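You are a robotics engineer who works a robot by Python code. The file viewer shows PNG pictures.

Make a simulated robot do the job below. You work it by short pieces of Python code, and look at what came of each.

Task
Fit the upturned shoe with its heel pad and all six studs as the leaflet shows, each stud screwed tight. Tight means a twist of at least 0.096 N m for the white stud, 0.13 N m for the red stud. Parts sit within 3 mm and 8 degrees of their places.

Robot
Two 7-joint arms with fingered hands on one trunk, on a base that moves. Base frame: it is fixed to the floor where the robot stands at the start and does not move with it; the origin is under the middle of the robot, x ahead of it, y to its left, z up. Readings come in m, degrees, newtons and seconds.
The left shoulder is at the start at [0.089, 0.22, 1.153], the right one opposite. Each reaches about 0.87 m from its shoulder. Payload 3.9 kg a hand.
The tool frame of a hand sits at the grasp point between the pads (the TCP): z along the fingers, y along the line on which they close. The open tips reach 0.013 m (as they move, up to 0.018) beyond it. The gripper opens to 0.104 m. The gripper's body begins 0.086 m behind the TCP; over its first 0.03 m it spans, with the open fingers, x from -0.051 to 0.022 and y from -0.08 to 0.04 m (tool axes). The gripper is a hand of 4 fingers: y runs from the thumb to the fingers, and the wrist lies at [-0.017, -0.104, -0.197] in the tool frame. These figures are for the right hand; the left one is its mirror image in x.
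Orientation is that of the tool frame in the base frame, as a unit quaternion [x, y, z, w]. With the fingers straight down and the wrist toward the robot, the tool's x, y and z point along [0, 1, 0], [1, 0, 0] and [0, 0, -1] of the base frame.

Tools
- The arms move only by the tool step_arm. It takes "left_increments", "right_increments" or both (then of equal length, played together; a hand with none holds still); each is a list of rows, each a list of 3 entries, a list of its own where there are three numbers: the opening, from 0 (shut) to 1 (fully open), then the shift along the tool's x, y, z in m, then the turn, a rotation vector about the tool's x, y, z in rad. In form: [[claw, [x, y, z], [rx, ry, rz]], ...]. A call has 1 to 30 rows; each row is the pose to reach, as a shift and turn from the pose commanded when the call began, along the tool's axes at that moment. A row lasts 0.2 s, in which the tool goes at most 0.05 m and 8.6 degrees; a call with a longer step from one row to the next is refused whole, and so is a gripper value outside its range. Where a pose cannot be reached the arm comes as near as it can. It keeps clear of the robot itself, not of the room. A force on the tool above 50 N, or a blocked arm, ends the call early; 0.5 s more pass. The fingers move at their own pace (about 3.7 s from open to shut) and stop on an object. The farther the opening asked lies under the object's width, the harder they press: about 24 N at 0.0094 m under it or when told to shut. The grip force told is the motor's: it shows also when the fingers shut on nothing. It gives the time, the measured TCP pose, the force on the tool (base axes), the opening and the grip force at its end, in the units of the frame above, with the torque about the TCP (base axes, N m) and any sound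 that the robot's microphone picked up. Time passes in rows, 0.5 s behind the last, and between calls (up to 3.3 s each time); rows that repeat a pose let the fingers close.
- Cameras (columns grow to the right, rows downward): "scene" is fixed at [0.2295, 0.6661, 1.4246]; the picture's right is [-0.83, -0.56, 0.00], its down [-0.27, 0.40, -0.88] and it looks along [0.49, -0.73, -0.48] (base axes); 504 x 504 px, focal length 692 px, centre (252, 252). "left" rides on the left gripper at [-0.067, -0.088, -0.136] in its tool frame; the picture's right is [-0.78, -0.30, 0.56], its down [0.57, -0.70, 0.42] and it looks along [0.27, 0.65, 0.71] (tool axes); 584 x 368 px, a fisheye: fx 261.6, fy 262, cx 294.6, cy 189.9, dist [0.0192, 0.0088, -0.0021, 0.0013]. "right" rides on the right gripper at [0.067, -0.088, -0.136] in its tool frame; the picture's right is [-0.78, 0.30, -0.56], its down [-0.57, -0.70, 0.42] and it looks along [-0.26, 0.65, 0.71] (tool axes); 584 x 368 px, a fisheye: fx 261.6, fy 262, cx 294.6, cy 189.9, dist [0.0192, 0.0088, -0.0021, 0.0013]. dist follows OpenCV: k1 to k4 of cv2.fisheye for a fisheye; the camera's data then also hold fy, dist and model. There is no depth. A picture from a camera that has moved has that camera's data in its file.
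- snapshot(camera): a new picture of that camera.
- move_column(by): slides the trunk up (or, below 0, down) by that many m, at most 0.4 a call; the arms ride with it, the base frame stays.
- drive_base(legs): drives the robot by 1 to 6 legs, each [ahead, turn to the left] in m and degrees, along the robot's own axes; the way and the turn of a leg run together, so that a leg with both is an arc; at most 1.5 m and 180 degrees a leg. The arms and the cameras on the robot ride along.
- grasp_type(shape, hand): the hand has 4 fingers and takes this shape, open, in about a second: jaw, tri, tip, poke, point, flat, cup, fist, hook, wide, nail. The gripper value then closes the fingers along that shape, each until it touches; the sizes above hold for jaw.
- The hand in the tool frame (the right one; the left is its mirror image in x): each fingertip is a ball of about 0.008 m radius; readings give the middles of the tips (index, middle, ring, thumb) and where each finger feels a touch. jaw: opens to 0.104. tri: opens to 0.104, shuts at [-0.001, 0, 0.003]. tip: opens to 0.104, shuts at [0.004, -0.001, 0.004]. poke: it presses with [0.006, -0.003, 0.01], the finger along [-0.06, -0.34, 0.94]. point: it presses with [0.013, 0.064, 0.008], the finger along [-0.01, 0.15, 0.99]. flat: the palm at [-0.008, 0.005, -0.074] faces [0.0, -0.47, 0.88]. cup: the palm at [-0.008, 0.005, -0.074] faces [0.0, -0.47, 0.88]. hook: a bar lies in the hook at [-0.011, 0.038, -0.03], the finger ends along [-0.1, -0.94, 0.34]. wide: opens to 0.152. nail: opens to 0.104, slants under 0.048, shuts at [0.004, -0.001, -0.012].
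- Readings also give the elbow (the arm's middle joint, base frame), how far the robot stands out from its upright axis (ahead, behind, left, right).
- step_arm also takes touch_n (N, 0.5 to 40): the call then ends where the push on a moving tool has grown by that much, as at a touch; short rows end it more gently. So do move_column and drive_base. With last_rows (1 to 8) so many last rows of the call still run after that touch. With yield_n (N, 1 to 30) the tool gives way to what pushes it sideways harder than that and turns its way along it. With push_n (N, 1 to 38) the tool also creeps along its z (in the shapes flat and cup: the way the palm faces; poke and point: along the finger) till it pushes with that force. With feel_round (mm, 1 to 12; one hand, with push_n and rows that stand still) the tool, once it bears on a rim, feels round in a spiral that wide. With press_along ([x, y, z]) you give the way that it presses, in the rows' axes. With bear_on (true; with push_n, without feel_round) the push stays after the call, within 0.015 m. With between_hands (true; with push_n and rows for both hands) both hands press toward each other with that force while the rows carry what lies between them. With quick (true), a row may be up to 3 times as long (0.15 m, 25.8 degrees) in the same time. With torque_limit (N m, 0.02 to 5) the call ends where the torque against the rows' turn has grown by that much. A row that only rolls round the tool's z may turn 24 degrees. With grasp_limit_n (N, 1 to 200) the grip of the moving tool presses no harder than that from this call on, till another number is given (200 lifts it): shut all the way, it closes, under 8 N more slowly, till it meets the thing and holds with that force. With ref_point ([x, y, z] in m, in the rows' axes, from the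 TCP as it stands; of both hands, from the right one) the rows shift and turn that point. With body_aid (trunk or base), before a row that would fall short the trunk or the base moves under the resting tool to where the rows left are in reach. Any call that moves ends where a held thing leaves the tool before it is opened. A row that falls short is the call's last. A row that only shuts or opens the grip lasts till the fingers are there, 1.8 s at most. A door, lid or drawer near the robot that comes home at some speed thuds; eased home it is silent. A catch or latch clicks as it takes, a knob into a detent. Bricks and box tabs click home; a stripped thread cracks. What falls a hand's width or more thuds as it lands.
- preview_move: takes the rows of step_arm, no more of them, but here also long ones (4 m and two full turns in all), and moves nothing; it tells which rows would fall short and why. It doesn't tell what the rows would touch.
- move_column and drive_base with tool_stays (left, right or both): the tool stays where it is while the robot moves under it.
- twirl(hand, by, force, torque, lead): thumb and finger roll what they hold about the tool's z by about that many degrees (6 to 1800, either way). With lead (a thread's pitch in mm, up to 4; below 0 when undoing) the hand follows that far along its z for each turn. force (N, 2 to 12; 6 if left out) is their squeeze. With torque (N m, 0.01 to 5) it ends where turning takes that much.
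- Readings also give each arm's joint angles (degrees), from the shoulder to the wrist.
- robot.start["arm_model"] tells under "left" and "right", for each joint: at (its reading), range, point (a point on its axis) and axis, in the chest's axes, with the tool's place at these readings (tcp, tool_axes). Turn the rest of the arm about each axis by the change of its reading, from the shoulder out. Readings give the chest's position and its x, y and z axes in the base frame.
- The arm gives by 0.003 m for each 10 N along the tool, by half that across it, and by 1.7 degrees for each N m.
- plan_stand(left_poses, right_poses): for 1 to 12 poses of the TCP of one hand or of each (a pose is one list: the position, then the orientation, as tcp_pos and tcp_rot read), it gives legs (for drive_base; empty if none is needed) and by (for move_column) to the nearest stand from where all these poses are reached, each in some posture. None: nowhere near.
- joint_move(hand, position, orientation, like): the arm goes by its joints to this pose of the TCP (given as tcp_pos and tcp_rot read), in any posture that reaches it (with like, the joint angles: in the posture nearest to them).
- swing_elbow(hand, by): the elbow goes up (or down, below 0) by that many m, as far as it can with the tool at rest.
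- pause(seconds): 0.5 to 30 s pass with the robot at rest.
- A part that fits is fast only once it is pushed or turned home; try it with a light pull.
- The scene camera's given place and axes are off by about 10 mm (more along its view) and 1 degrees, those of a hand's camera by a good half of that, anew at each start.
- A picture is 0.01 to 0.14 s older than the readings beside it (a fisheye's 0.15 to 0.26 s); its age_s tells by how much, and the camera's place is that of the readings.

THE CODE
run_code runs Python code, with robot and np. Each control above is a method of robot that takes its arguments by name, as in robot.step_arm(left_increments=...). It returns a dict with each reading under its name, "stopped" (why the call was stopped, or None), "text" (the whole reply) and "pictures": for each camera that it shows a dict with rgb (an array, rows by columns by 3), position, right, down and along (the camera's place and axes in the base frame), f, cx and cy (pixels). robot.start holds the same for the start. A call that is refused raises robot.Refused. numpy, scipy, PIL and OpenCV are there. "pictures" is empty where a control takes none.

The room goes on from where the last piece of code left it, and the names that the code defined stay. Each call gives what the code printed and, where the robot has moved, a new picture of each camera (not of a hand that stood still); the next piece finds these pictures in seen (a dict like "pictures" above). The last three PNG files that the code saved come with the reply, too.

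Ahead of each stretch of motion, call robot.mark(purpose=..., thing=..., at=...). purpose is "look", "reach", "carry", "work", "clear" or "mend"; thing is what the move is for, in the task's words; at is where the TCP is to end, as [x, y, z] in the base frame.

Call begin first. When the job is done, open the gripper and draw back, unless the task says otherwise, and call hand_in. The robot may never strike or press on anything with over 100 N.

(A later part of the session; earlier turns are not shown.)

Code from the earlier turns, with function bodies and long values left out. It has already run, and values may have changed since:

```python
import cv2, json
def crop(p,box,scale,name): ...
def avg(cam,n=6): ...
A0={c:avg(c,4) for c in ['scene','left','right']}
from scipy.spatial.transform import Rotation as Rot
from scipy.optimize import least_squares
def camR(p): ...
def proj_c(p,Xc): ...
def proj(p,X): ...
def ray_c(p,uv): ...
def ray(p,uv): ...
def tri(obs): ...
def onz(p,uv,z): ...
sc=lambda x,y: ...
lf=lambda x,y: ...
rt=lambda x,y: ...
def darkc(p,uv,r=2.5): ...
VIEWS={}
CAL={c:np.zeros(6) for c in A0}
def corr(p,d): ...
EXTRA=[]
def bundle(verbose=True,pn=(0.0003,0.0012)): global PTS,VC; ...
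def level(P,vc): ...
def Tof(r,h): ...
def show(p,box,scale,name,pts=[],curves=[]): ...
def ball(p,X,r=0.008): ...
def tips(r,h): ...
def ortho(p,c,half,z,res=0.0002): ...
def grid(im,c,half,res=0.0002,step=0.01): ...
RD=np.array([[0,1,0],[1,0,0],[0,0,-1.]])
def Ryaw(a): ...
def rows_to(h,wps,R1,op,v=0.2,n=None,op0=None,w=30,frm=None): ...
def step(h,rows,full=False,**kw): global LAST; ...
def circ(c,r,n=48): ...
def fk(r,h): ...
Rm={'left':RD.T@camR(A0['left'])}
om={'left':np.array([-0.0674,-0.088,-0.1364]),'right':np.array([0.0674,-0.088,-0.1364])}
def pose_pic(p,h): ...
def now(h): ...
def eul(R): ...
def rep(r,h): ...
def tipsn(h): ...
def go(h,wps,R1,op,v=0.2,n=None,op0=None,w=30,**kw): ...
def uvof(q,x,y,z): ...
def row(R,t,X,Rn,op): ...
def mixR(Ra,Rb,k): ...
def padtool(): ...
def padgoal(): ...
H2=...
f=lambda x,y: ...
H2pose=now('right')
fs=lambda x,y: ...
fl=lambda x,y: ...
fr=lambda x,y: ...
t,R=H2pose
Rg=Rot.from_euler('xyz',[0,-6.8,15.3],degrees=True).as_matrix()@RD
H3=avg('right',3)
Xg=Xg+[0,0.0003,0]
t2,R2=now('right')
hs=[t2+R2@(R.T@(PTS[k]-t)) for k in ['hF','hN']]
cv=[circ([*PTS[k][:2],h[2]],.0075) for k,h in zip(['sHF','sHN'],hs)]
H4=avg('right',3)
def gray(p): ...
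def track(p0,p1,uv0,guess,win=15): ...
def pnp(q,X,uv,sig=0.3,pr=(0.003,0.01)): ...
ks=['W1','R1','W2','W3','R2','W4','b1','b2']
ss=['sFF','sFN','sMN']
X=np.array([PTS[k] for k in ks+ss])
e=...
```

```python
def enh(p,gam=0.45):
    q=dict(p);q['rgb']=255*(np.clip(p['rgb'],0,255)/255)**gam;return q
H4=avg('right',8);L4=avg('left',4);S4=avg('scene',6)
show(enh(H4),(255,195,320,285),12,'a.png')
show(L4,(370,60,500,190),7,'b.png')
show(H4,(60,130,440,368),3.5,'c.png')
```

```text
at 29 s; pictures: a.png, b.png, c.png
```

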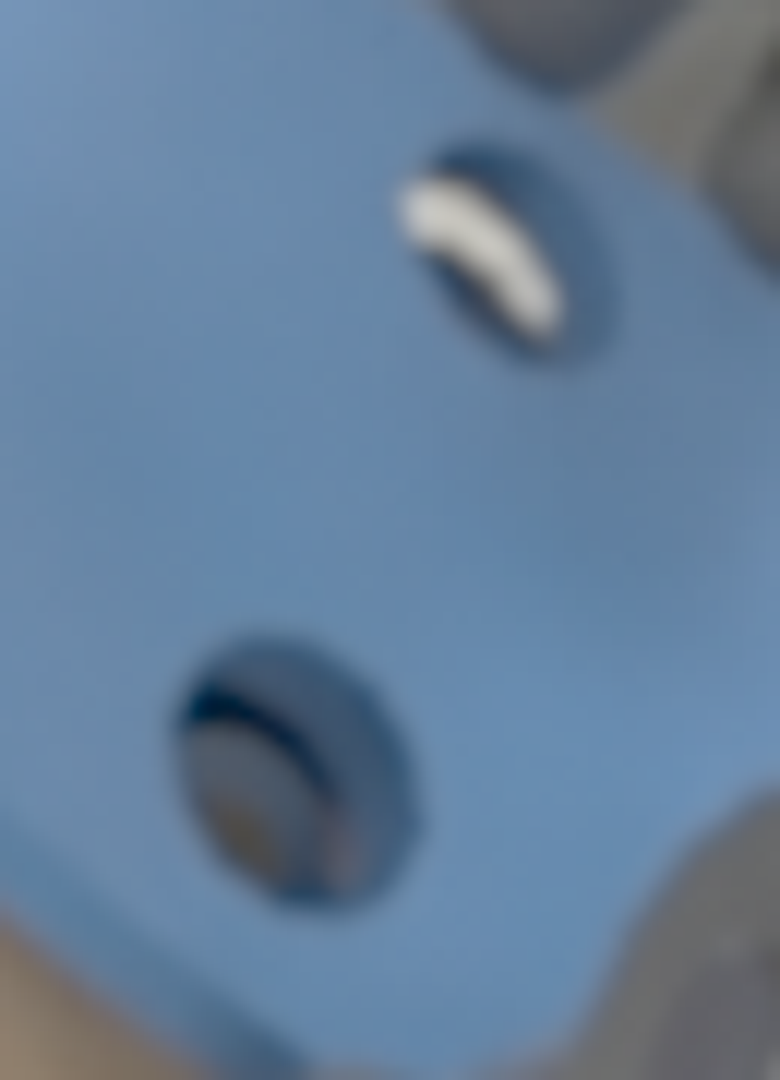

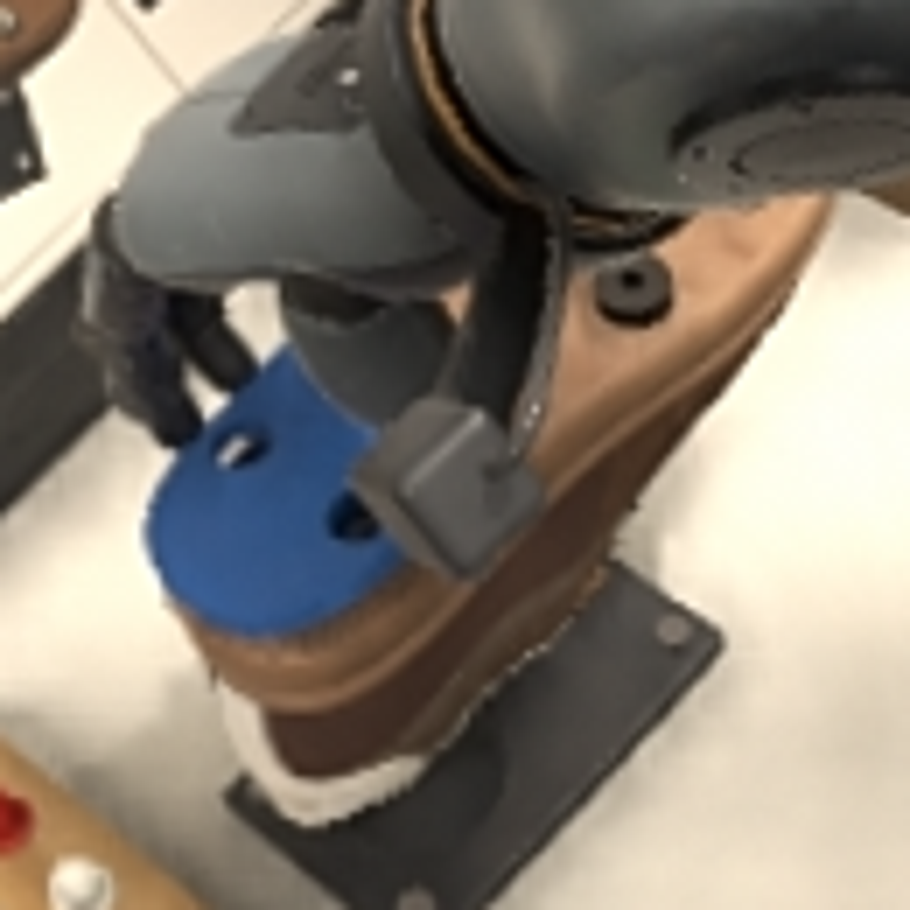

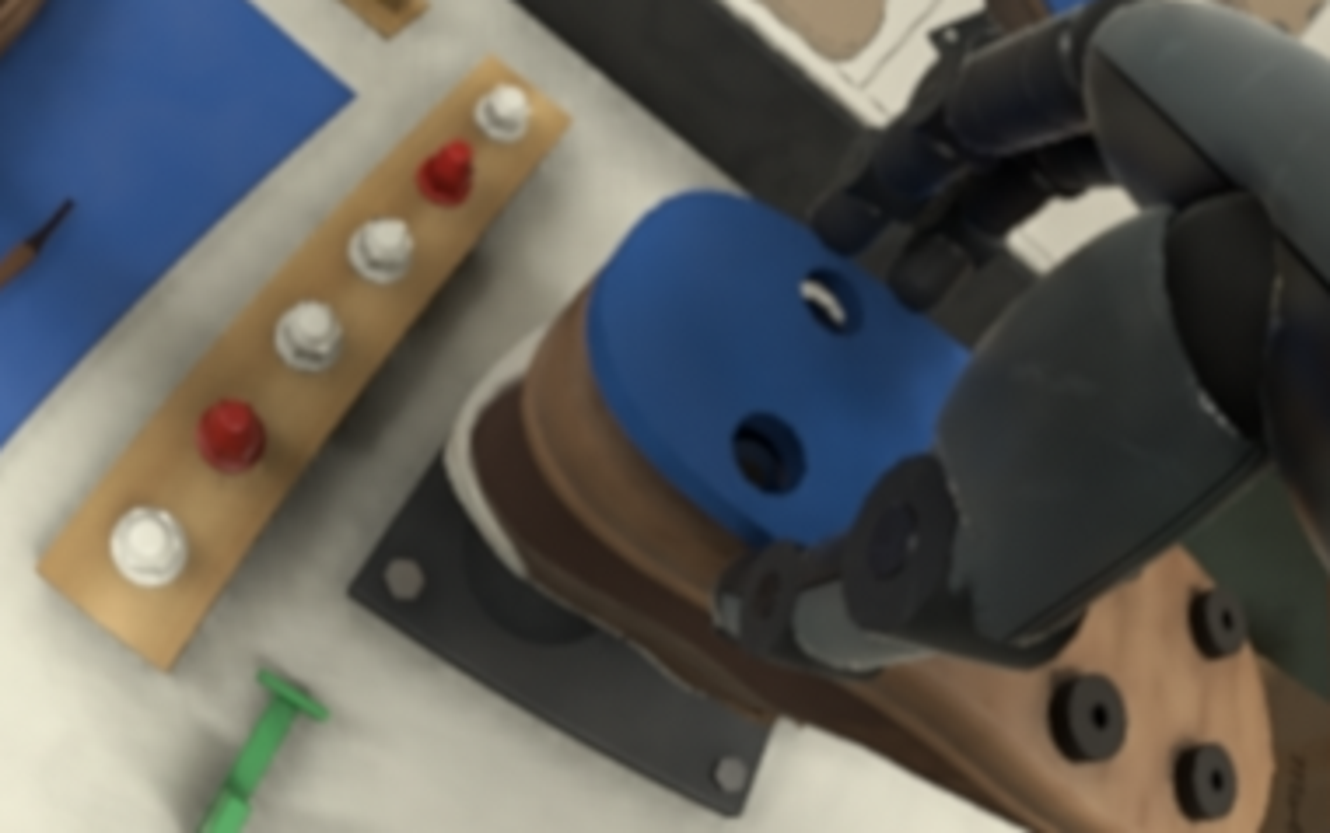

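```python
fa=lambda x,y:np.array([255+x/12,195+y/12]);fb=lambda x,y:np.array([370+x/7,60+y/7]);fc=lambda x,y:np.array([60+x/3.5,130+y/3.5]);fs=lambda x,y:np.array([190+x/10,260+y/10])
o={k:(darkc(H4,fc(*uv),4),.25) for k,uv in dict(sMN=(1100,716),sFN=(1217,781),sFF=(1228,621)).items()}
o.update({'W1':(fc(511,98),.7),'R1':(fc(458,151),.6),'W2':(fc(389,234),.7),'W3':(fc(315,320),.7),'R2':(fc(234,414),.6),'W4':(fc(146,536),.7),'b1':(fc(404,579),.4),'b2':(fc(731,773),.4),'rk2':(fc(38,570),.5),'rk1':(fc(166,670),.6),
 'h2F':(fa(507,251),.4),'h2N':(fa(298,772),.3),'sHN':(fa(233,851),.6)})
VIEWS['right4']=('right',H4,o)
VIEWS['left2']=('left',L4,{'h2F':(fb(242,445),.3),'h2N':(fb(357,515),.5),'sMN':(darkc(L4,fb(632,280)),.25),'b2':(fb(671,630),.5)})
VIEWS['scene0'][2].update({'h2F':(fs(349,400),.3),'h2N':(fs(633,470),.3)})
def same(P,vc):
    r=[]
    for n in ['left1','left2']: r+=[(vc[n]['position']-vc['left0']['position'])/0.0003,Rot.from_matrix(camR(vc[n]).T@camR(vc['left0'])).as_rotvec()/0.0003]
    for k in 'FN': r.append((camR(vc['right3']).T@(P['h'+k]-vc['right3']['position'])-camR(vc['right4']).T@(P['h2'+k]-vc['right4']['position']))/0.0001)
    return np.concatenate(r)
EXTRA.append(same)
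bundle(pn=(0.0008,0.003))
print(PTS['h2F']-PTS['sHF'],PTS['h2N']-PTS['sHN'])
for n in VC: 
    q=corr(VIEWS[n][1],CAL[VIEWS[n][0]]);print(n,VC[n]['position']-q['position'],np.degrees(Rot.from_matrix(camR(VC[n])@camR(q).T).as_rotvec()))
```

```text
scene0 rms 0.21 {}
left0 rms 0.51 {'rk1': [-0.1, -1.4]}
right0 rms 0.29 {}
right1 rms 0.28 {}
right2 rms 0.36 {}
right3 rms 0.19 {}
left1 rms 0.25 {}
right4 rms 0.21 {}
left2 rms 0.28 {}
scene [ 0.002  -0.0027 -0.0192  0.0033  0.0075 -0.0055] [0.0027 0.0023 0.0027 0.0028 0.0033 0.003 ]
left [ 0.0007  0.0023  0.0114  0.0025 -0.0081 -0.0038] [0.0015 0.0015 0.002  0.0038 0.0042 0.0032]
right [-0.0005 -0.0017  0.0023 -0.0048  0.0028  0.0053] [0.0011 0.001  0.0013 0.0033 0.0031 0.0028]
R1 [0.7106 0.1795 0.8357] [0.0018 0.0015 0.0012]
R2 [0.5937 0.1547 0.8357] [0.0015 0.0013 0.0012]
W1 [0.7495 0.188  0.8298] [0.0018 0.0016 0.0011]
W2 [0.6715 0.1713 0.8298] [0.0016 0.0014 0.0011]
W3 [0.6327 0.1628 0.8298] [0.0016 0.0013 0.0011]
W4 [0.5542 0.1463 0.8298] [0.0014 0.0013 0.0011]
b1 [0.6042 0.0913 0.8125] [0.0015 0.0013 0.001 ]
b2 [ 0.6263 -0.0277  0.8125] [0.0016 0.0014 0.001 ]
b3 [0.6696 0.1026 0.8122] [0.0018 0.0015 0.0014]
h2F [0.6615 0.0728 0.9589] [0.0014 0.0012 0.001 ]
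h2N [0.6233 0.0649 0.9584] [0.0014 0.0012 0.001 ]
hF [0.6637 0.0275 0.9832] [0.0014 0.0012 0.001 ]
hN [0.6255 0.0193 0.9824] [0.0014 0.0012 0.001 ]
hc [ 0.6843 -0.007   0.9829] [0.0024 0.0024 0.0021]
pF [ 0.5302 -0.0167  0.8061] [0.0016 0.0014 0.0007]
pN [ 0.4902 -0.0166  0.8061] [0.0016 0.0014 0.0007]
pcF [ 0.5432 -0.0539  0.8061] [0.0017 0.0014 0.0007]
pcN [ 0.4757 -0.0532  0.806 ] [0.0016 0.0014 0.0007]
qF [ 0.5446 -0.1017  0.8061] [0.0017 0.0015 0.0007]
qN [ 0.5055 -0.1112  0.8061] [0.0017 0.0015 0.0007]
qcF [ 0.5671 -0.1337  0.8061] [0.0018 0.0016 0.0007]
rk1 [0.535  0.1199 0.8132] [0.0015 0.0012 0.0011]
rk2 [0.5258 0.1617 0.8138] [0.0015 0.0013 0.0011]
sFF [ 0.6936 -0.0777  0.9506] [0.0016 0.0013 0.0009]
sFN [ 0.6463 -0.0863  0.9507] [0.0015 0.0012 0.0009]
sHF [0.6624 0.0708 0.9506] [0.0014 0.0012 0.0009]
sHN [0.6229 0.0634 0.9506] [0.0013 0.0011 0.0009]
sMF [ 0.6844 -0.0283  0.9506] [0.0015 0.0012 0.0009]
sMN [ 0.6371 -0.037   0.9507] [0.0014 0.0012 0.0009]
[-0.0009  0.002   0.0083] [0.0005 0.0016 0.0077]
scene0 [0. 0. 0.] [0. 0. 0.]
left0 [ 0.0002  0.     -0.0002] [ 0.0061 -0.0183  0.015 ]
right0 [-0.0001 -0.0003 -0.0002] [ 0.059   0.0068 -0.1634]
right1 [-0.0003  0.0002 -0.0004] [ 0.028   0.0691 -0.0066]
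right2 [ 0.     -0.0004  0.0006] [ 0.0181 -0.0973 -0.0821]
right3 [ 0.0001  0.0004 -0.0008] [-0.0313  0.0488  0.0671]
left1 [0.0001 0.0002 0.0001] [ 0.0022 -0.0281  0.0188]
right4 [0.0004 0.0003 0.0009] [-0.0719 -0.0489  0.0904]
left2 [-0.0003 -0.0002 -0.0001] [ 0.0113 -0.0261  0.0107]
at 29 s; pictures: none, as the robot has not moved
```

```python
def rel(h,ds,op,yaws=None,**kw):
    t,R=now(h);rows=[]
    for i,d in enumerate(ds):
        a=0 if yaws is None else yaws[i]
        rows.append([float(op if np.isscalar(op) else op[i]),(R.T@np.array(d,float)).tolist(),(R.T@np.array([0,0,np.radians(a)])).tolist()])
    return step(h,rows,**kw)
r=rel('right',[[0.0001,-0.0017,-z] for z in (0.0005,0.0015,0.0035,0.0055,0.0075,0.009)],0.52,yaws=[-0.9]*6,touch_n=2.0)
show(enh(avg('right',4),0.7),(200,150,380,340),5,'a.png')
show(corr(avg('scene',2),CAL['scene']),(190,260,300,350),10,'b.png',curves=[circ(PTS[k],.0075) for k in ['sHF','sHN']])
```

```text
t 30.7 stop: stopped in row 5 (right hand): the force on the tool changed by as much as was asked; the commanded pose now lies on the row's line, as far along as the tool got | right [0.6404 0.059  0.9577] [ 0.28 -6.44 14.58] read [0.641, 0.0592, 0.958] F [0.1, 0.6, -0.4] T [0.01, 0.01, -0.02] gap 0.0633 grip 5.0
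    right_touch: [[0.0104, 0.0343, 0.0053], [-0.0116, 0.0327, 0.0048], -, [-0.0009, -0.0338, 0.0006]]
    right joints allow a turn about the tool's z of: [100.0, -30.0]
    stopped in row 5 (right hand): the force on the tool changed by as much as was asked; the commanded pose now lies on the row's line, as far along as the tool got
at 31 s; pictures: scene, a.png, b.png
```

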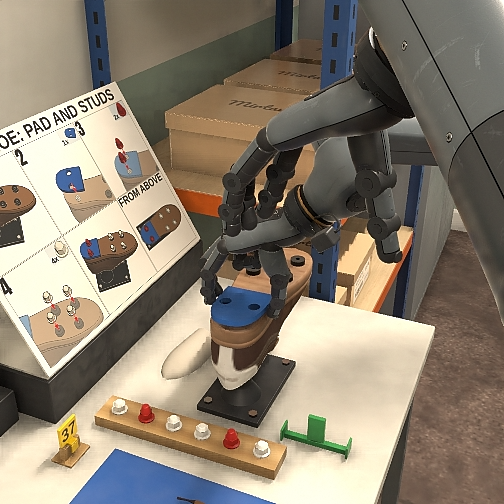

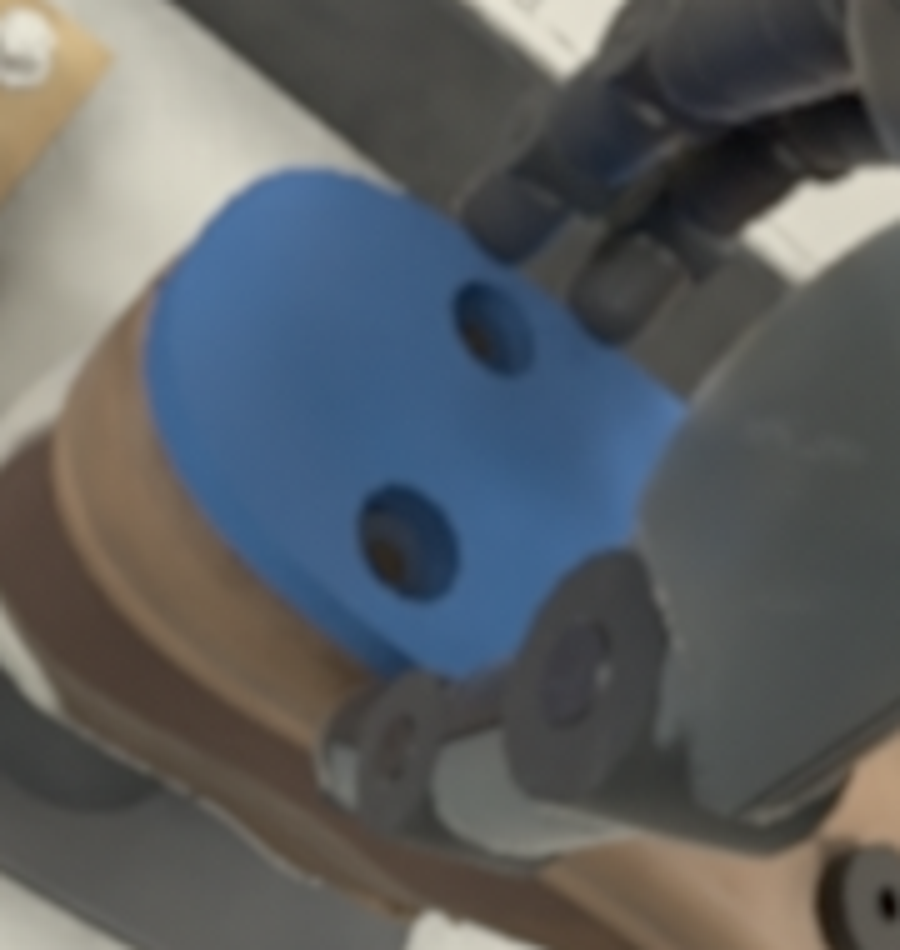

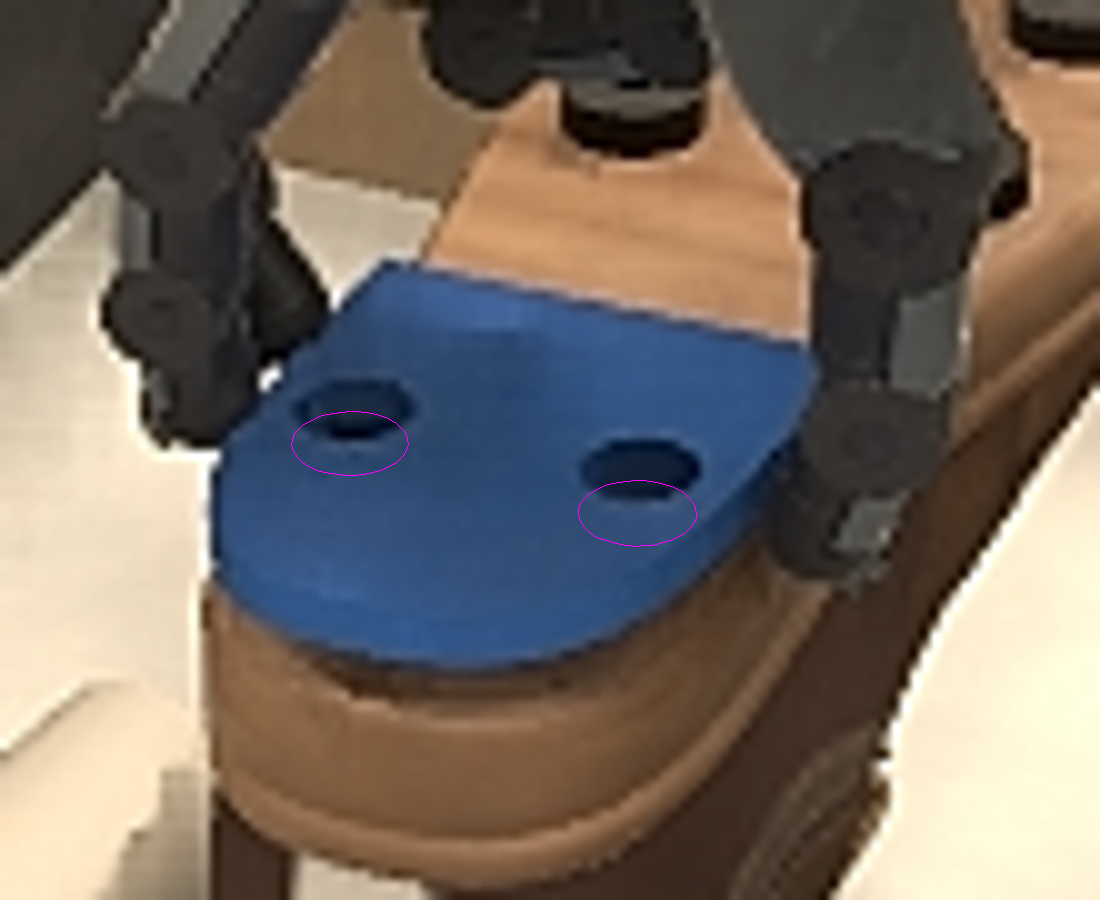

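```python
H5=avg('right',8);L5=avg('left',4);S5=avg('scene',6)
q=corr(H5,CAL['right'])
show(enh(q),(255,195,320,285),12,'a.png')
show(enh(L5,.6),(385,100,445,160),15,'b.png')
show(enh(S5,.6),(205,280,275,335),15,'c.png')
```

```text
at 31 s; pictures: a.png, b.png, c.png
```

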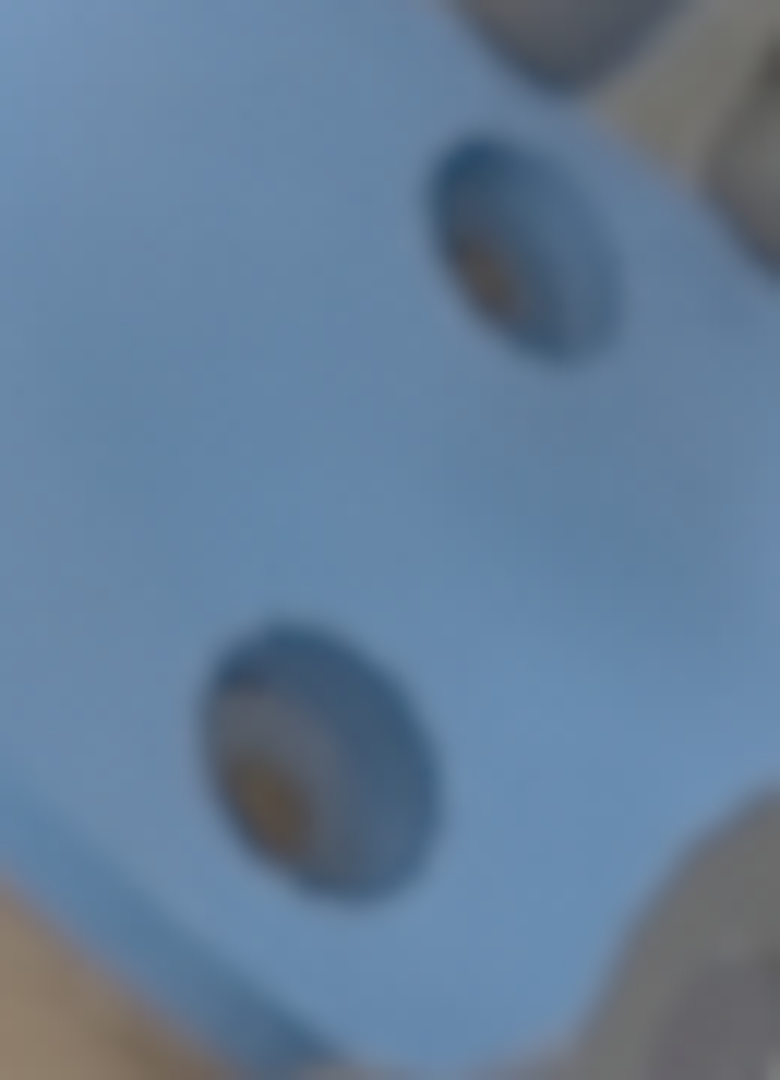

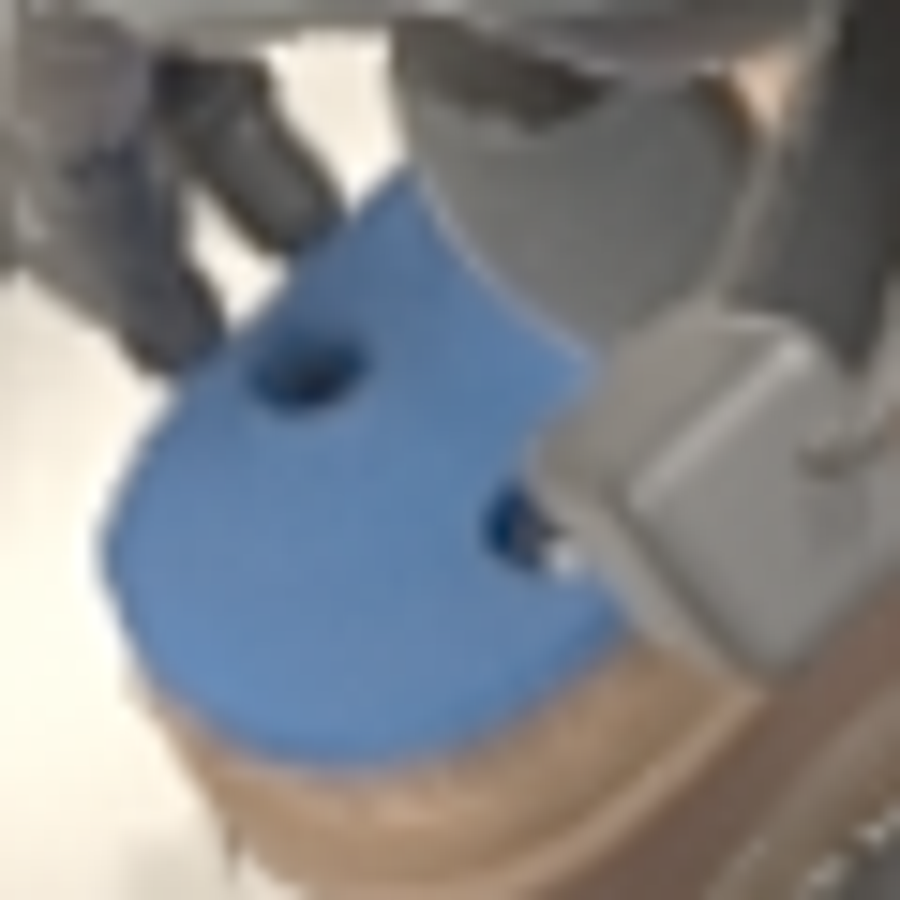

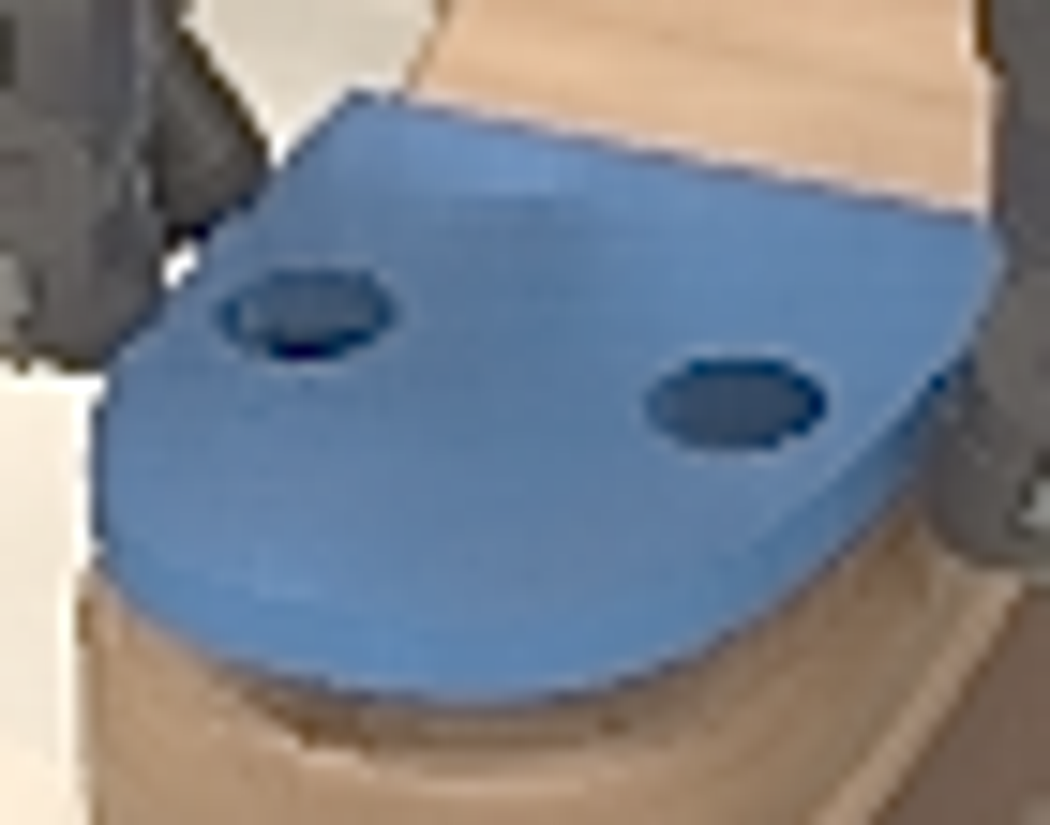

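```python
fb=lambda x,y:np.array([385+x/15,100+y/15]);fs=lambda x,y:np.array([205+x/15,280+y/15])
def offs(k,obs):
    def res(d): return np.concatenate([((proj(q,PTS[k]+d)-proj(q,PTS[k]))[0]-duv)/s for q,duv,s in obs])
    s=least_squares(res,np.zeros(3),x_scale=1e-3);return s.x,s.fun.round(1),np.sqrt(np.diag(np.linalg.inv(s.jac.T@s.jac)))
qs=VC['scene0'];ql=VC['left2'];so=VIEWS['scene0'][2]
print(offs('sHF',[(q,fa(525,249)-fa(484,279),.4),(qs,fs(308,312)-so['sHF'][0],.3),(ql,fb(306,369)-proj(ql,PTS['sHF'])[0],.35)]))
print(offs('sHN',[(q,fa(321,762)-fa(268,818),.3),(qs,fs(737,404)-so['sHN'][0],.3)]))
for k,d in (('sHF',fa(525,249)-fa(484,279)),('sHN',fa(321,762)-fa(268,818))):
    for z in (0.004,0.005,0.006): print(k,z,onz(q,proj(q,PTS[k])[0]+d,PTS[k][2]+z)-PTS[k])
```

```text
(array([-0.0015,  0.0004,  0.0058]), array([ 0.1, -0.8,  0. ,  0.4,  1.5, -0.2]), array([0.0006, 0.0003, 0.0006]))
(array([-0.0015,  0.0017,  0.0084]), array([-0.4,  0.5, -1. , -1. ]), array([0.0005, 0.0003, 0.0006]))
sHF 0.004 [ 0.0002 -0.0001  0.004 ]
sHF 0.005 [-0.0008  0.0001  0.005 ]
sHF 0.006 [-0.0019  0.0004  0.006 ]
sHN 0.004 [0.0021 0.0005 0.004 ]
sHN 0.005 [0.0013 0.0007 0.005 ]
sHN 0.006 [0.0005 0.001  0.006 ]
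at 31 s; pictures: none, as the robot has not moved
```

```python
r=rel('right',[[0.0008,-0.0009,-z] for z in (0.0,0.0005,0.002,0.004,0.006,0.0075)],0.52,yaws=[1.6]*6,touch_n=2.0)
show(enh(avg('right',4),0.6),(200,150,380,340),5,'a.png')
show(corr(avg('scene',2),CAL['scene']),(190,260,300,350),10,'b.png',curves=[circ(PTS[k],.0075) for k in ['sHF','sHN']])
```

```text
t 32.5 stop: stopped in row 6 (right hand): the force on the tool changed by as much as was asked; the commanded pose now lies on the row's line, as far along as the tool got | right [0.6425 0.058  0.9538] [ 0.02 -6.38 16.27] read [0.6424, 0.0587, 0.9546] F [-0.2, -0.6, -0.6] T [-0.03, 0.03, -0.03] gap 0.0629 grip 4.7
    right_touch: [[0.0099, 0.0342, 0.0062], [-0.0112, 0.0324, 0.0032], -, [-0.0025, -0.0344, 0.0023]]
    right joints allow a turn about the tool's z of: [100.0, -20.0]
    stopped in row 6 (right hand): the force on the tool changed by as much as was asked; the commanded pose now lies on the row's line, as far along as the tool got
at 32 s; pictures: scene, right, a.png, b.png
```

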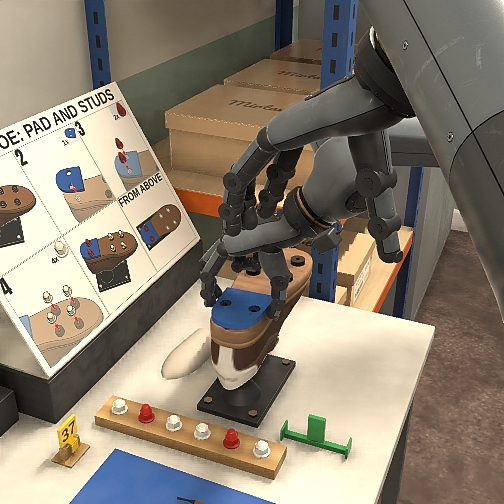

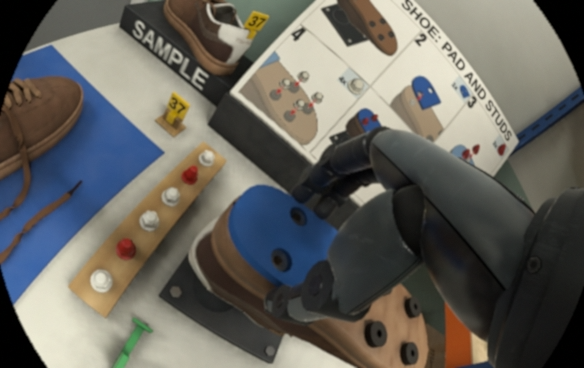

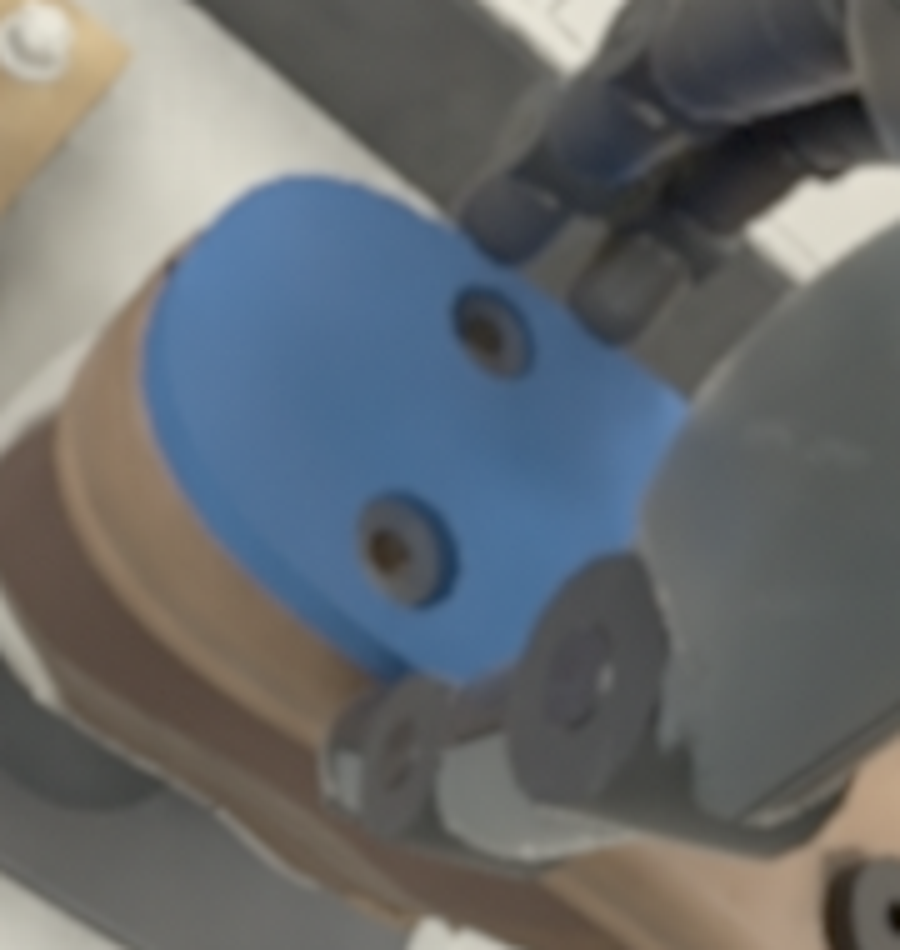

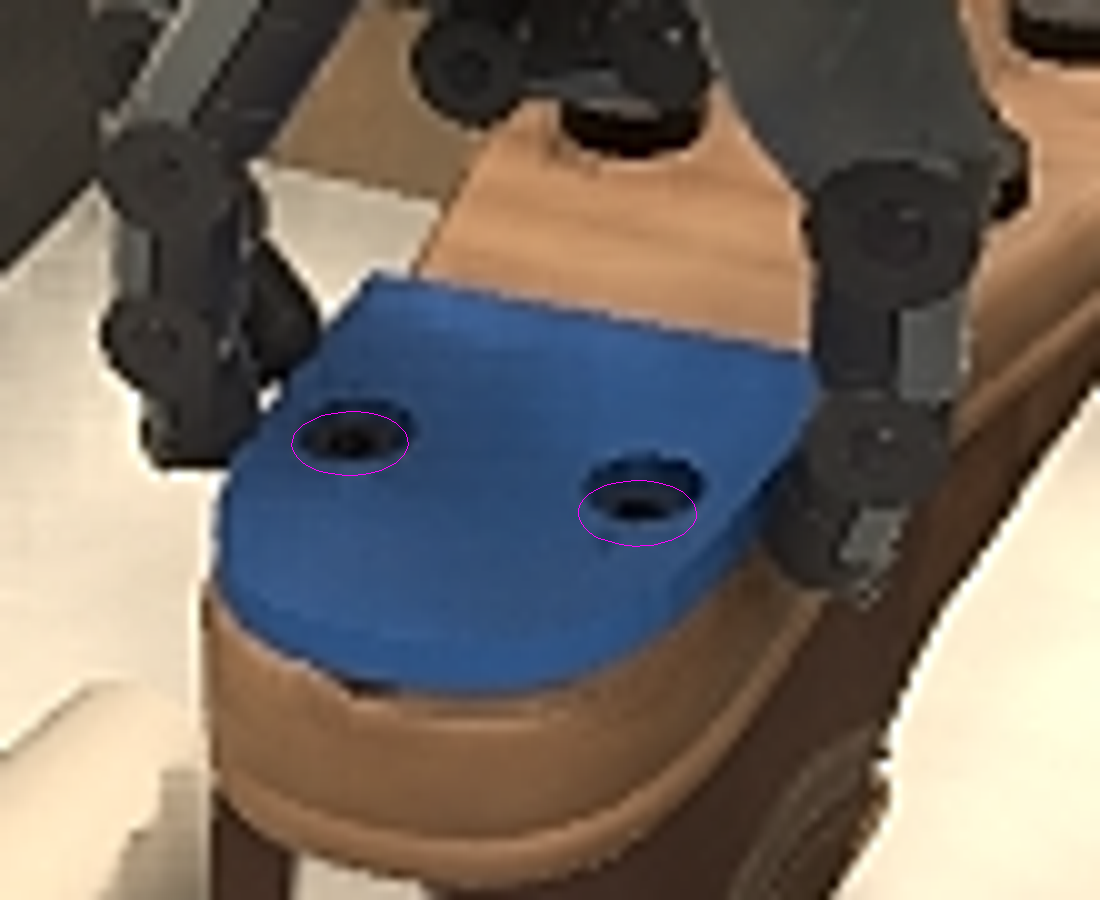

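```python
Xp=np.array([0.60,-0.245,0.965]);Rp=Ryaw(35)@Rot.from_euler('x',-15,degrees=True).as_matrix()
robot.mark(purpose='clear',thing='heel pad',at=Xp.tolist())
r=rel('right',[[0,0,0]],0.75)
show(enh(avg('right',4),0.6),(200,150,380,340),5,'a.png')
show(corr(avg('scene',2),CAL['scene']),(190,260,300,350),10,'b.png',curves=[circ(PTS[k],.0075) for k in ['sHF','sHN']])
def camat(h,t,R):
    p=dict(A0[h]);p['position']=t+R@om[h];p['right'],p['down'],p['along']=(R@Rm[h]).T;return corr(p,CAL[h])
SK=['sHF','sHN','sMF','sMN','sFF','sFN']
print(proj(camat('right',Xp,Rp),np.array([PTS[k] for k in SK])))
for z in (0.6,0.7,0.8): print('post',onz(VC['scene0'],(325,290),z),onz(VC['left0'],(512,80),z),onz(VC['right0'],(270,240),z))
rowsP=rows_to('right',[now('right')[0]+[-0.002,-0.005,0.06],[0.61,-0.12,1.01],Xp],Rp,0.75,v=0.22,frm=now('right'))
print(robot.preview_move(right_increments=rowsP)['text'])
```

```text
t 34.0 stop: None | right [0.6427 0.0581 0.9537] [ 0.03 -6.44 16.29] read [0.6427, 0.0588, 0.9545] F [-0.3, 0.3, -0.1] T [0.0, 0.0, 0.04] gap 0.0766 grip 0.1
    left_mean force: [0.02, 0.21, 0.0]
    right_mean force: [-0.15, -0.09, -0.11]
    right joints allow a turn about the tool's z of: [100.0, -20.0]
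[[188.6609  35.291 ]
 [165.8573  31.3044]
 [230.0343  77.0069]
 [202.1107  74.8436]
 [254.288  103.0336]
 [227.45   103.7146]]
post [ 0.8285 -0.547   0.6   ] [ 0.8334 -0.4439  0.6   ] [ 0.8277 -0.362   0.6   ]
post [ 0.7557 -0.4005  0.7   ] [ 0.7676 -0.3576  0.7   ] [ 0.7714 -0.326   0.7   ]
post [ 0.6828 -0.254   0.8   ] [ 0.7018 -0.2713  0.8   ] [ 0.7151 -0.29    0.8   ]
right hand would fall short: row 9, 10, 11, 12 (row 9: joint 7 at its end (1 is at the shoulder); short by 0.031 m and 2.0 degrees; another posture of the arm reaches the last pose; with body_aid the robot looks for a place from which the rows are in reach)
right fingertips at the last pose, as now bent (base frame): [[0.63, -0.21, 0.973], [0.642, -0.228, 0.974], [0.598, -0.282, 1.016], [0.561, -0.272, 0.949]]
at 34 s; pictures: scene, right, a.png, b.png
```

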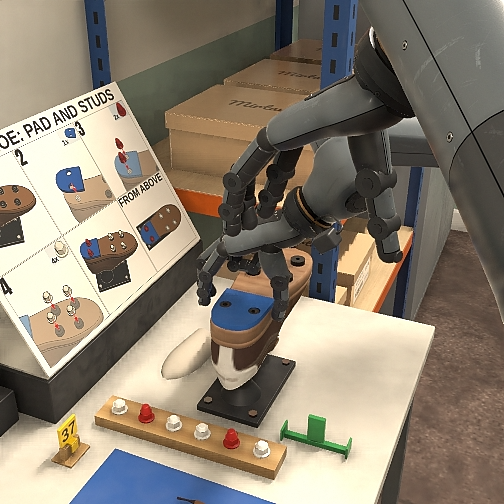

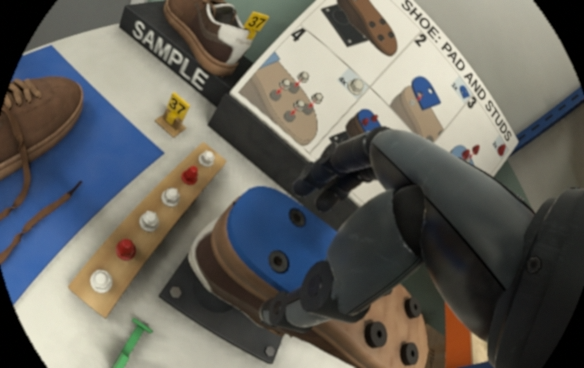

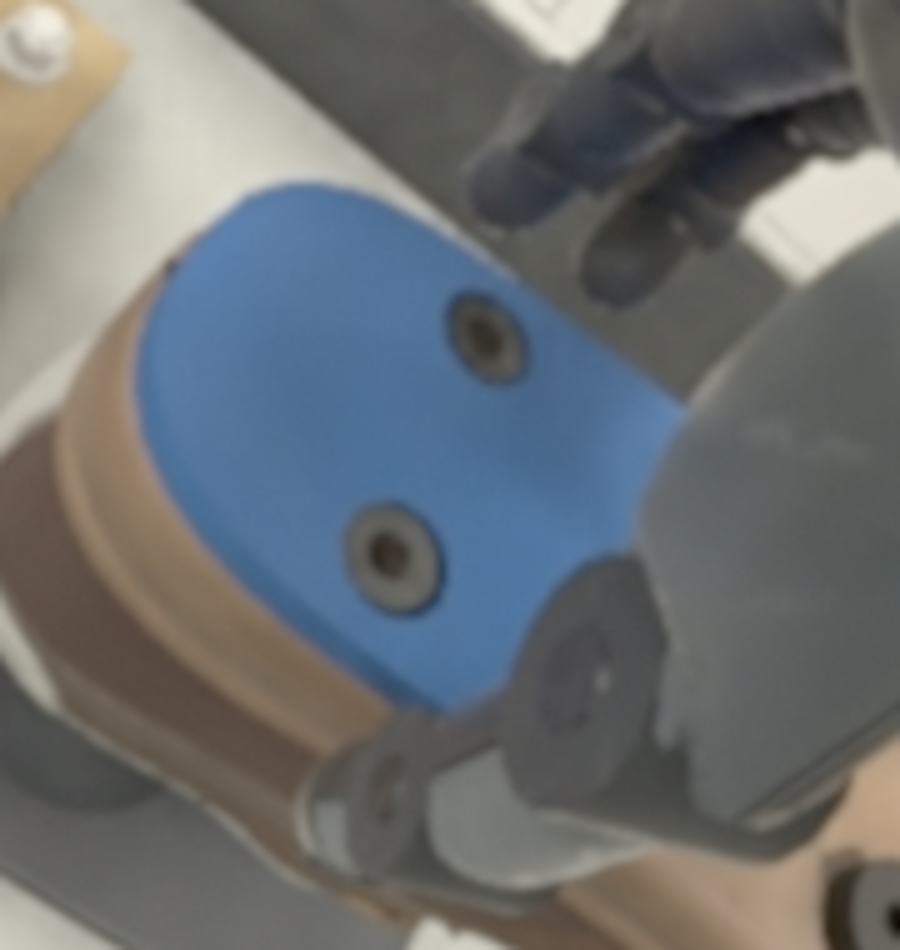

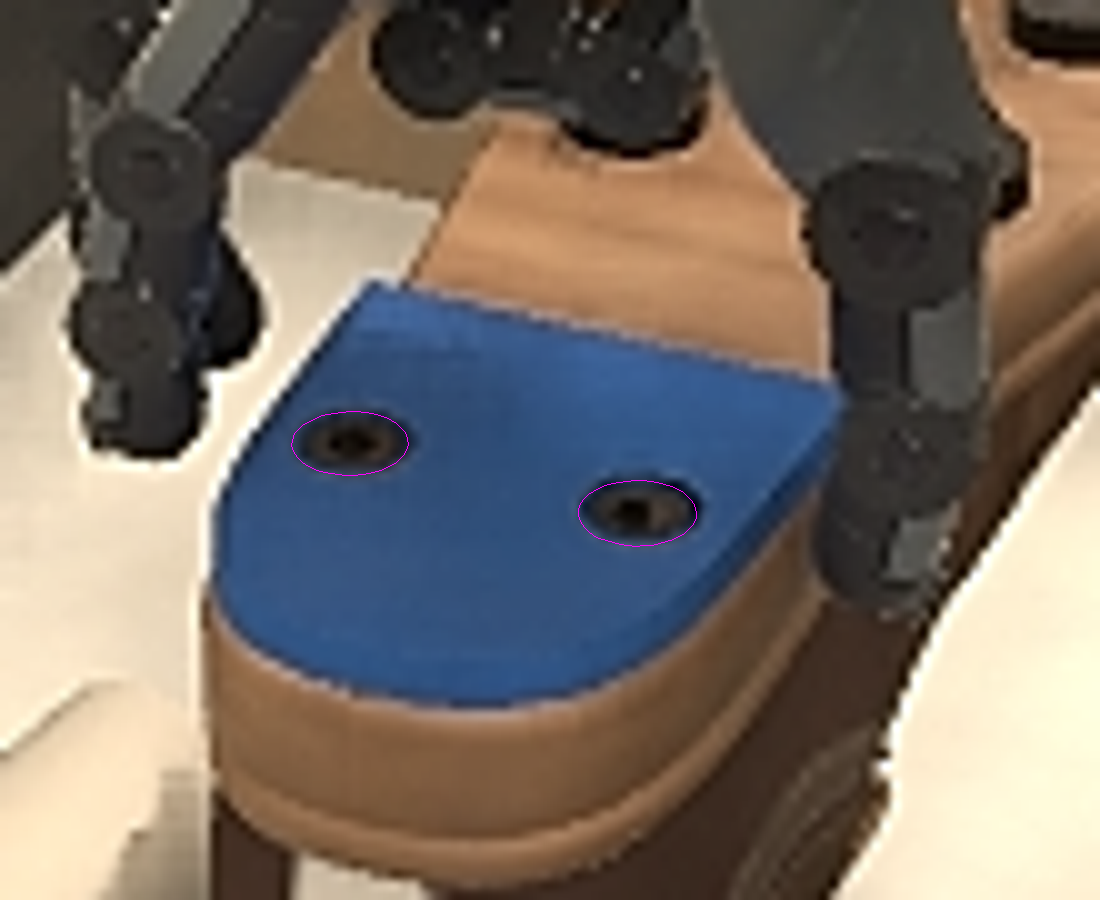

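```python
H6=avg('right',4);q=corr(H6,CAL['right'])
f5=lambda x,y:np.array([200+x/5,150+y/5])
o={'sHF':(darkc(H6,f5(485,337),5),.25),'sHN':(darkc(H6,f5(389,555),6),.25)}
for k in ['sMN','sFN','sFF']: o[k]=(darkc(H6,proj(q,PTS[k])[0],4),.25)
ks=['W1','R1','W2','W3','R2','W4','b1','b2','rk1','rk2'];o4=VIEWS['right4'][2]
for k,uv in zip(ks,track(H4,H6,[o4[k][0] for k in ks],proj(q,np.array([PTS[k] for k in ks])),13)): o[k]=(uv,o4[k][1])
print({k:(v[0]-proj(q,PTS[k])[0]).round(1) for k,v in o.items()})
VIEWS['right5']=('right',H6,o)
for Xp,ya,pi_,ro in [([0.57,-0.235,0.99],15,-20,0),([0.57,-0.235,0.99],15,-20,15),([0.57,-0.235,0.99],22,-25,10),([0.57,-0.235,0.99],15,-30,0),([0.57,-0.235,1.02],20,-15,0)]:
    Rp=Ryaw(ya)@Rot.from_euler('XY',[pi_,ro],degrees=True).as_matrix()
    c=camat('right',np.array(Xp),Rp);print(Xp,ya,pi_,ro,c['position'],proj(c,np.array([PTS[k] for k in SK])).round(0).tolist())
    rowsP=rows_to('right',[now('right')[0]+[-0.002,-0.005,0.06],Xp],Rp,0.75,v=0.22,frm=now('right'))
    print(robot.preview_move(right_increments=rowsP)['text'][:150])
```

```text
{'sHF': array([1.3, 1.4]), 'sHN': array([1.4, 1.4]), 'sMN': array([1.3, 0.4]), 'sFN': array([0.9, 0.3]), 'sFF': array([0.7, 0.4]), 'W1': array([1.4, 0.8]), 'R1': array([1.3, 1. ]), 'W2': array([1.5, 1. ]), 'W3': array([2.3, 0.3]), 'R2': array([1.8, 0.7]), 'W4': array([1.9, 1. ]), 'b1': array([1.7, 1.1]), 'b2': array([1.6, 0.4]), 'rk1': array([2.5, 1.1]), 'rk2': array([2.5, 1.4])}
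[0.57, -0.235, 0.99] 15 -20 0 [ 0.4301 -0.2019  1.0879] [[124.0, 49.0], [101.0, 51.0], [178.0, 90.0], [155.0, 97.0], [209.0, 114.0], [189.0, 124.0]]
every row is in reach
right fingertips at the last pose, as now bent (base frame): [[0.61, -0.213, 1.002], [0.615, -0.235, 1.003], [0.551, -0.271, 1.0
[0.57, -0.235, 0.99] 15 -20 15 [ 0.4355 -0.2391  1.1001] [[134.0, 97.0], [113.0, 102.0], [188.0, 124.0], [165.0, 134.0], [219.0, 140.0], [199.0, 152.0]]
every row is in reach
right fingertips at the last pose, as now bent (base frame): [[0.608, -0.213, 1.005], [0.615, -0.233, 1.0], [0.558, -0.283, 1.03
[0.57, -0.235, 0.99] 22 -25 10 [ 0.425  -0.2465  1.0853] [[149.0, 95.0], [129.0, 96.0], [199.0, 127.0], [176.0, 132.0], [227.0, 147.0], [207.0, 154.0]]
right hand would fall short: row 10, 11, 12 (row 10: joint 7 at its end (1 is at the shoulder); short by 0.004 m and 1.0 degrees; another posture of t
[0.57, -0.235, 0.99] 15 -30 0 [ 0.4156 -0.2058  1.0644] [[111.0, 68.0], [91.0, 68.0], [165.0, 110.0], [144.0, 113.0], [195.0, 133.0], [178.0, 140.0]]
every row is in reach
right fingertips at the last pose, as now bent (base frame): [[0.607, -0.214, 1.01], [0.612, -0.235, 1.011], [0.544, -0.273, 1.0
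[0.57, -0.235, 1.02] 20 -15 0 [ 0.4362 -0.2112  1.1285] [[140.0, 60.0], [118.0, 64.0], [189.0, 102.0], [165.0, 111.0], [216.0, 126.0], [195.0, 138.0]]
every row is in reach
right fingertips at the last pose, as now bent (base frame): [[0.608, -0.21, 1.028], [0.616, -0.23, 1.029], [0.559, -0.271, 1.07
at 34 s; pictures: scene
```

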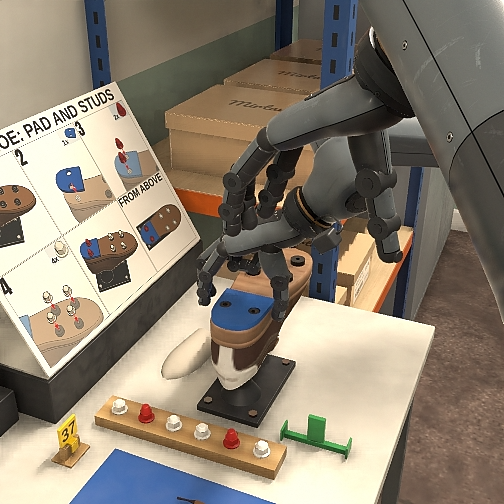

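```python
Xp=np.array([0.58,-0.25,0.98]);Rp=Ryaw(14)@Rot.from_euler('XY',[-15,15],degrees=True).as_matrix()
robot.mark(purpose='clear',thing='heel pad',at=Xp.tolist())
rowsP=rows_to('right',[now('right')[0]+[-0.002,-0.005,0.07],Xp],Rp,0.75,v=0.22,frm=now('right'))
pv=robot.preview_move(right_increments=rowsP)['text'];print(pv)
if pv.startswith('every'):
    r=step('right',rowsP)
    H7=avg('right',4);S7=avg('scene',6)
    show(H7,(40,30,280,200),5,'a.png')
    show(S7,(100,390,190,440),14,'b.png')
    show(S7,(188,415,278,465),14,'c.png')
```

```text
right hand would fall short: row 13 (row 13: joint 7 at its end (1 is at the shoulder); short by 0.004 m and 0.0 degrees; another posture of the arm reaches the last pose; with body_aid the robot looks for a place from which the rows are in reach)
right fingertips at the last pose, as now bent (base frame): [[0.62, -0.228, 0.991], [0.626, -0.249, 0.986], [0.571, -0.297, 1.022], [0.534, -0.261, 0.964]]
at 34 s; pictures: scene
```

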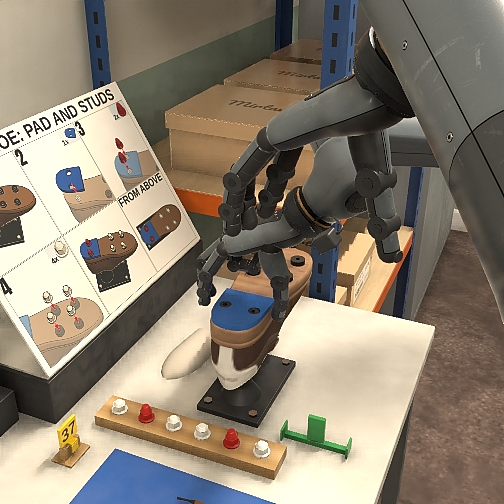

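```python
Xp=np.array([0.575,-0.245,0.985]);Rp=Ryaw(10)@Rot.from_euler('XY',[-17,14],degrees=True).as_matrix()
robot.mark(purpose='clear',thing='heel pad',at=Xp.tolist())
rowsP=rows_to('right',[now('right')[0]+[-0.002,-0.005,0.07],Xp],Rp,0.75,v=0.22,frm=now('right'))
pv=robot.preview_move(right_increments=rowsP)['text'];print(pv)
if pv.startswith('every'):
    r=step('right',rowsP)
    H7=avg('right',4);S7=avg('scene',6)
    show(H7,(40,30,280,200),5,'a.png')
    show(S7,(100,390,190,440),14,'b.png')
    show(S7,(188,415,278,465),14,'c.png')
```

```text
every row is in reach
right fingertips at the last pose, as now bent (base frame): [[0.616, -0.226, 0.997], [0.621, -0.247, 0.993], [0.561, -0.291, 1.027], [0.529, -0.253, 0.968]]
t 37.0 stop: None | right [ 0.5745 -0.2457  0.985 ] [ 14.28 -17.25   9.64] read [0.5731, -0.2475, 0.9841] F [0.2, -0.3, 0.3] T [-0.03, 0.0, 0.02] gap 0.0766 grip 0.0
    right joints allow a turn about the tool's z of: [0.0, 0.0]
at 37 s; pictures: scene, right, a.png, b.png, c.png
```

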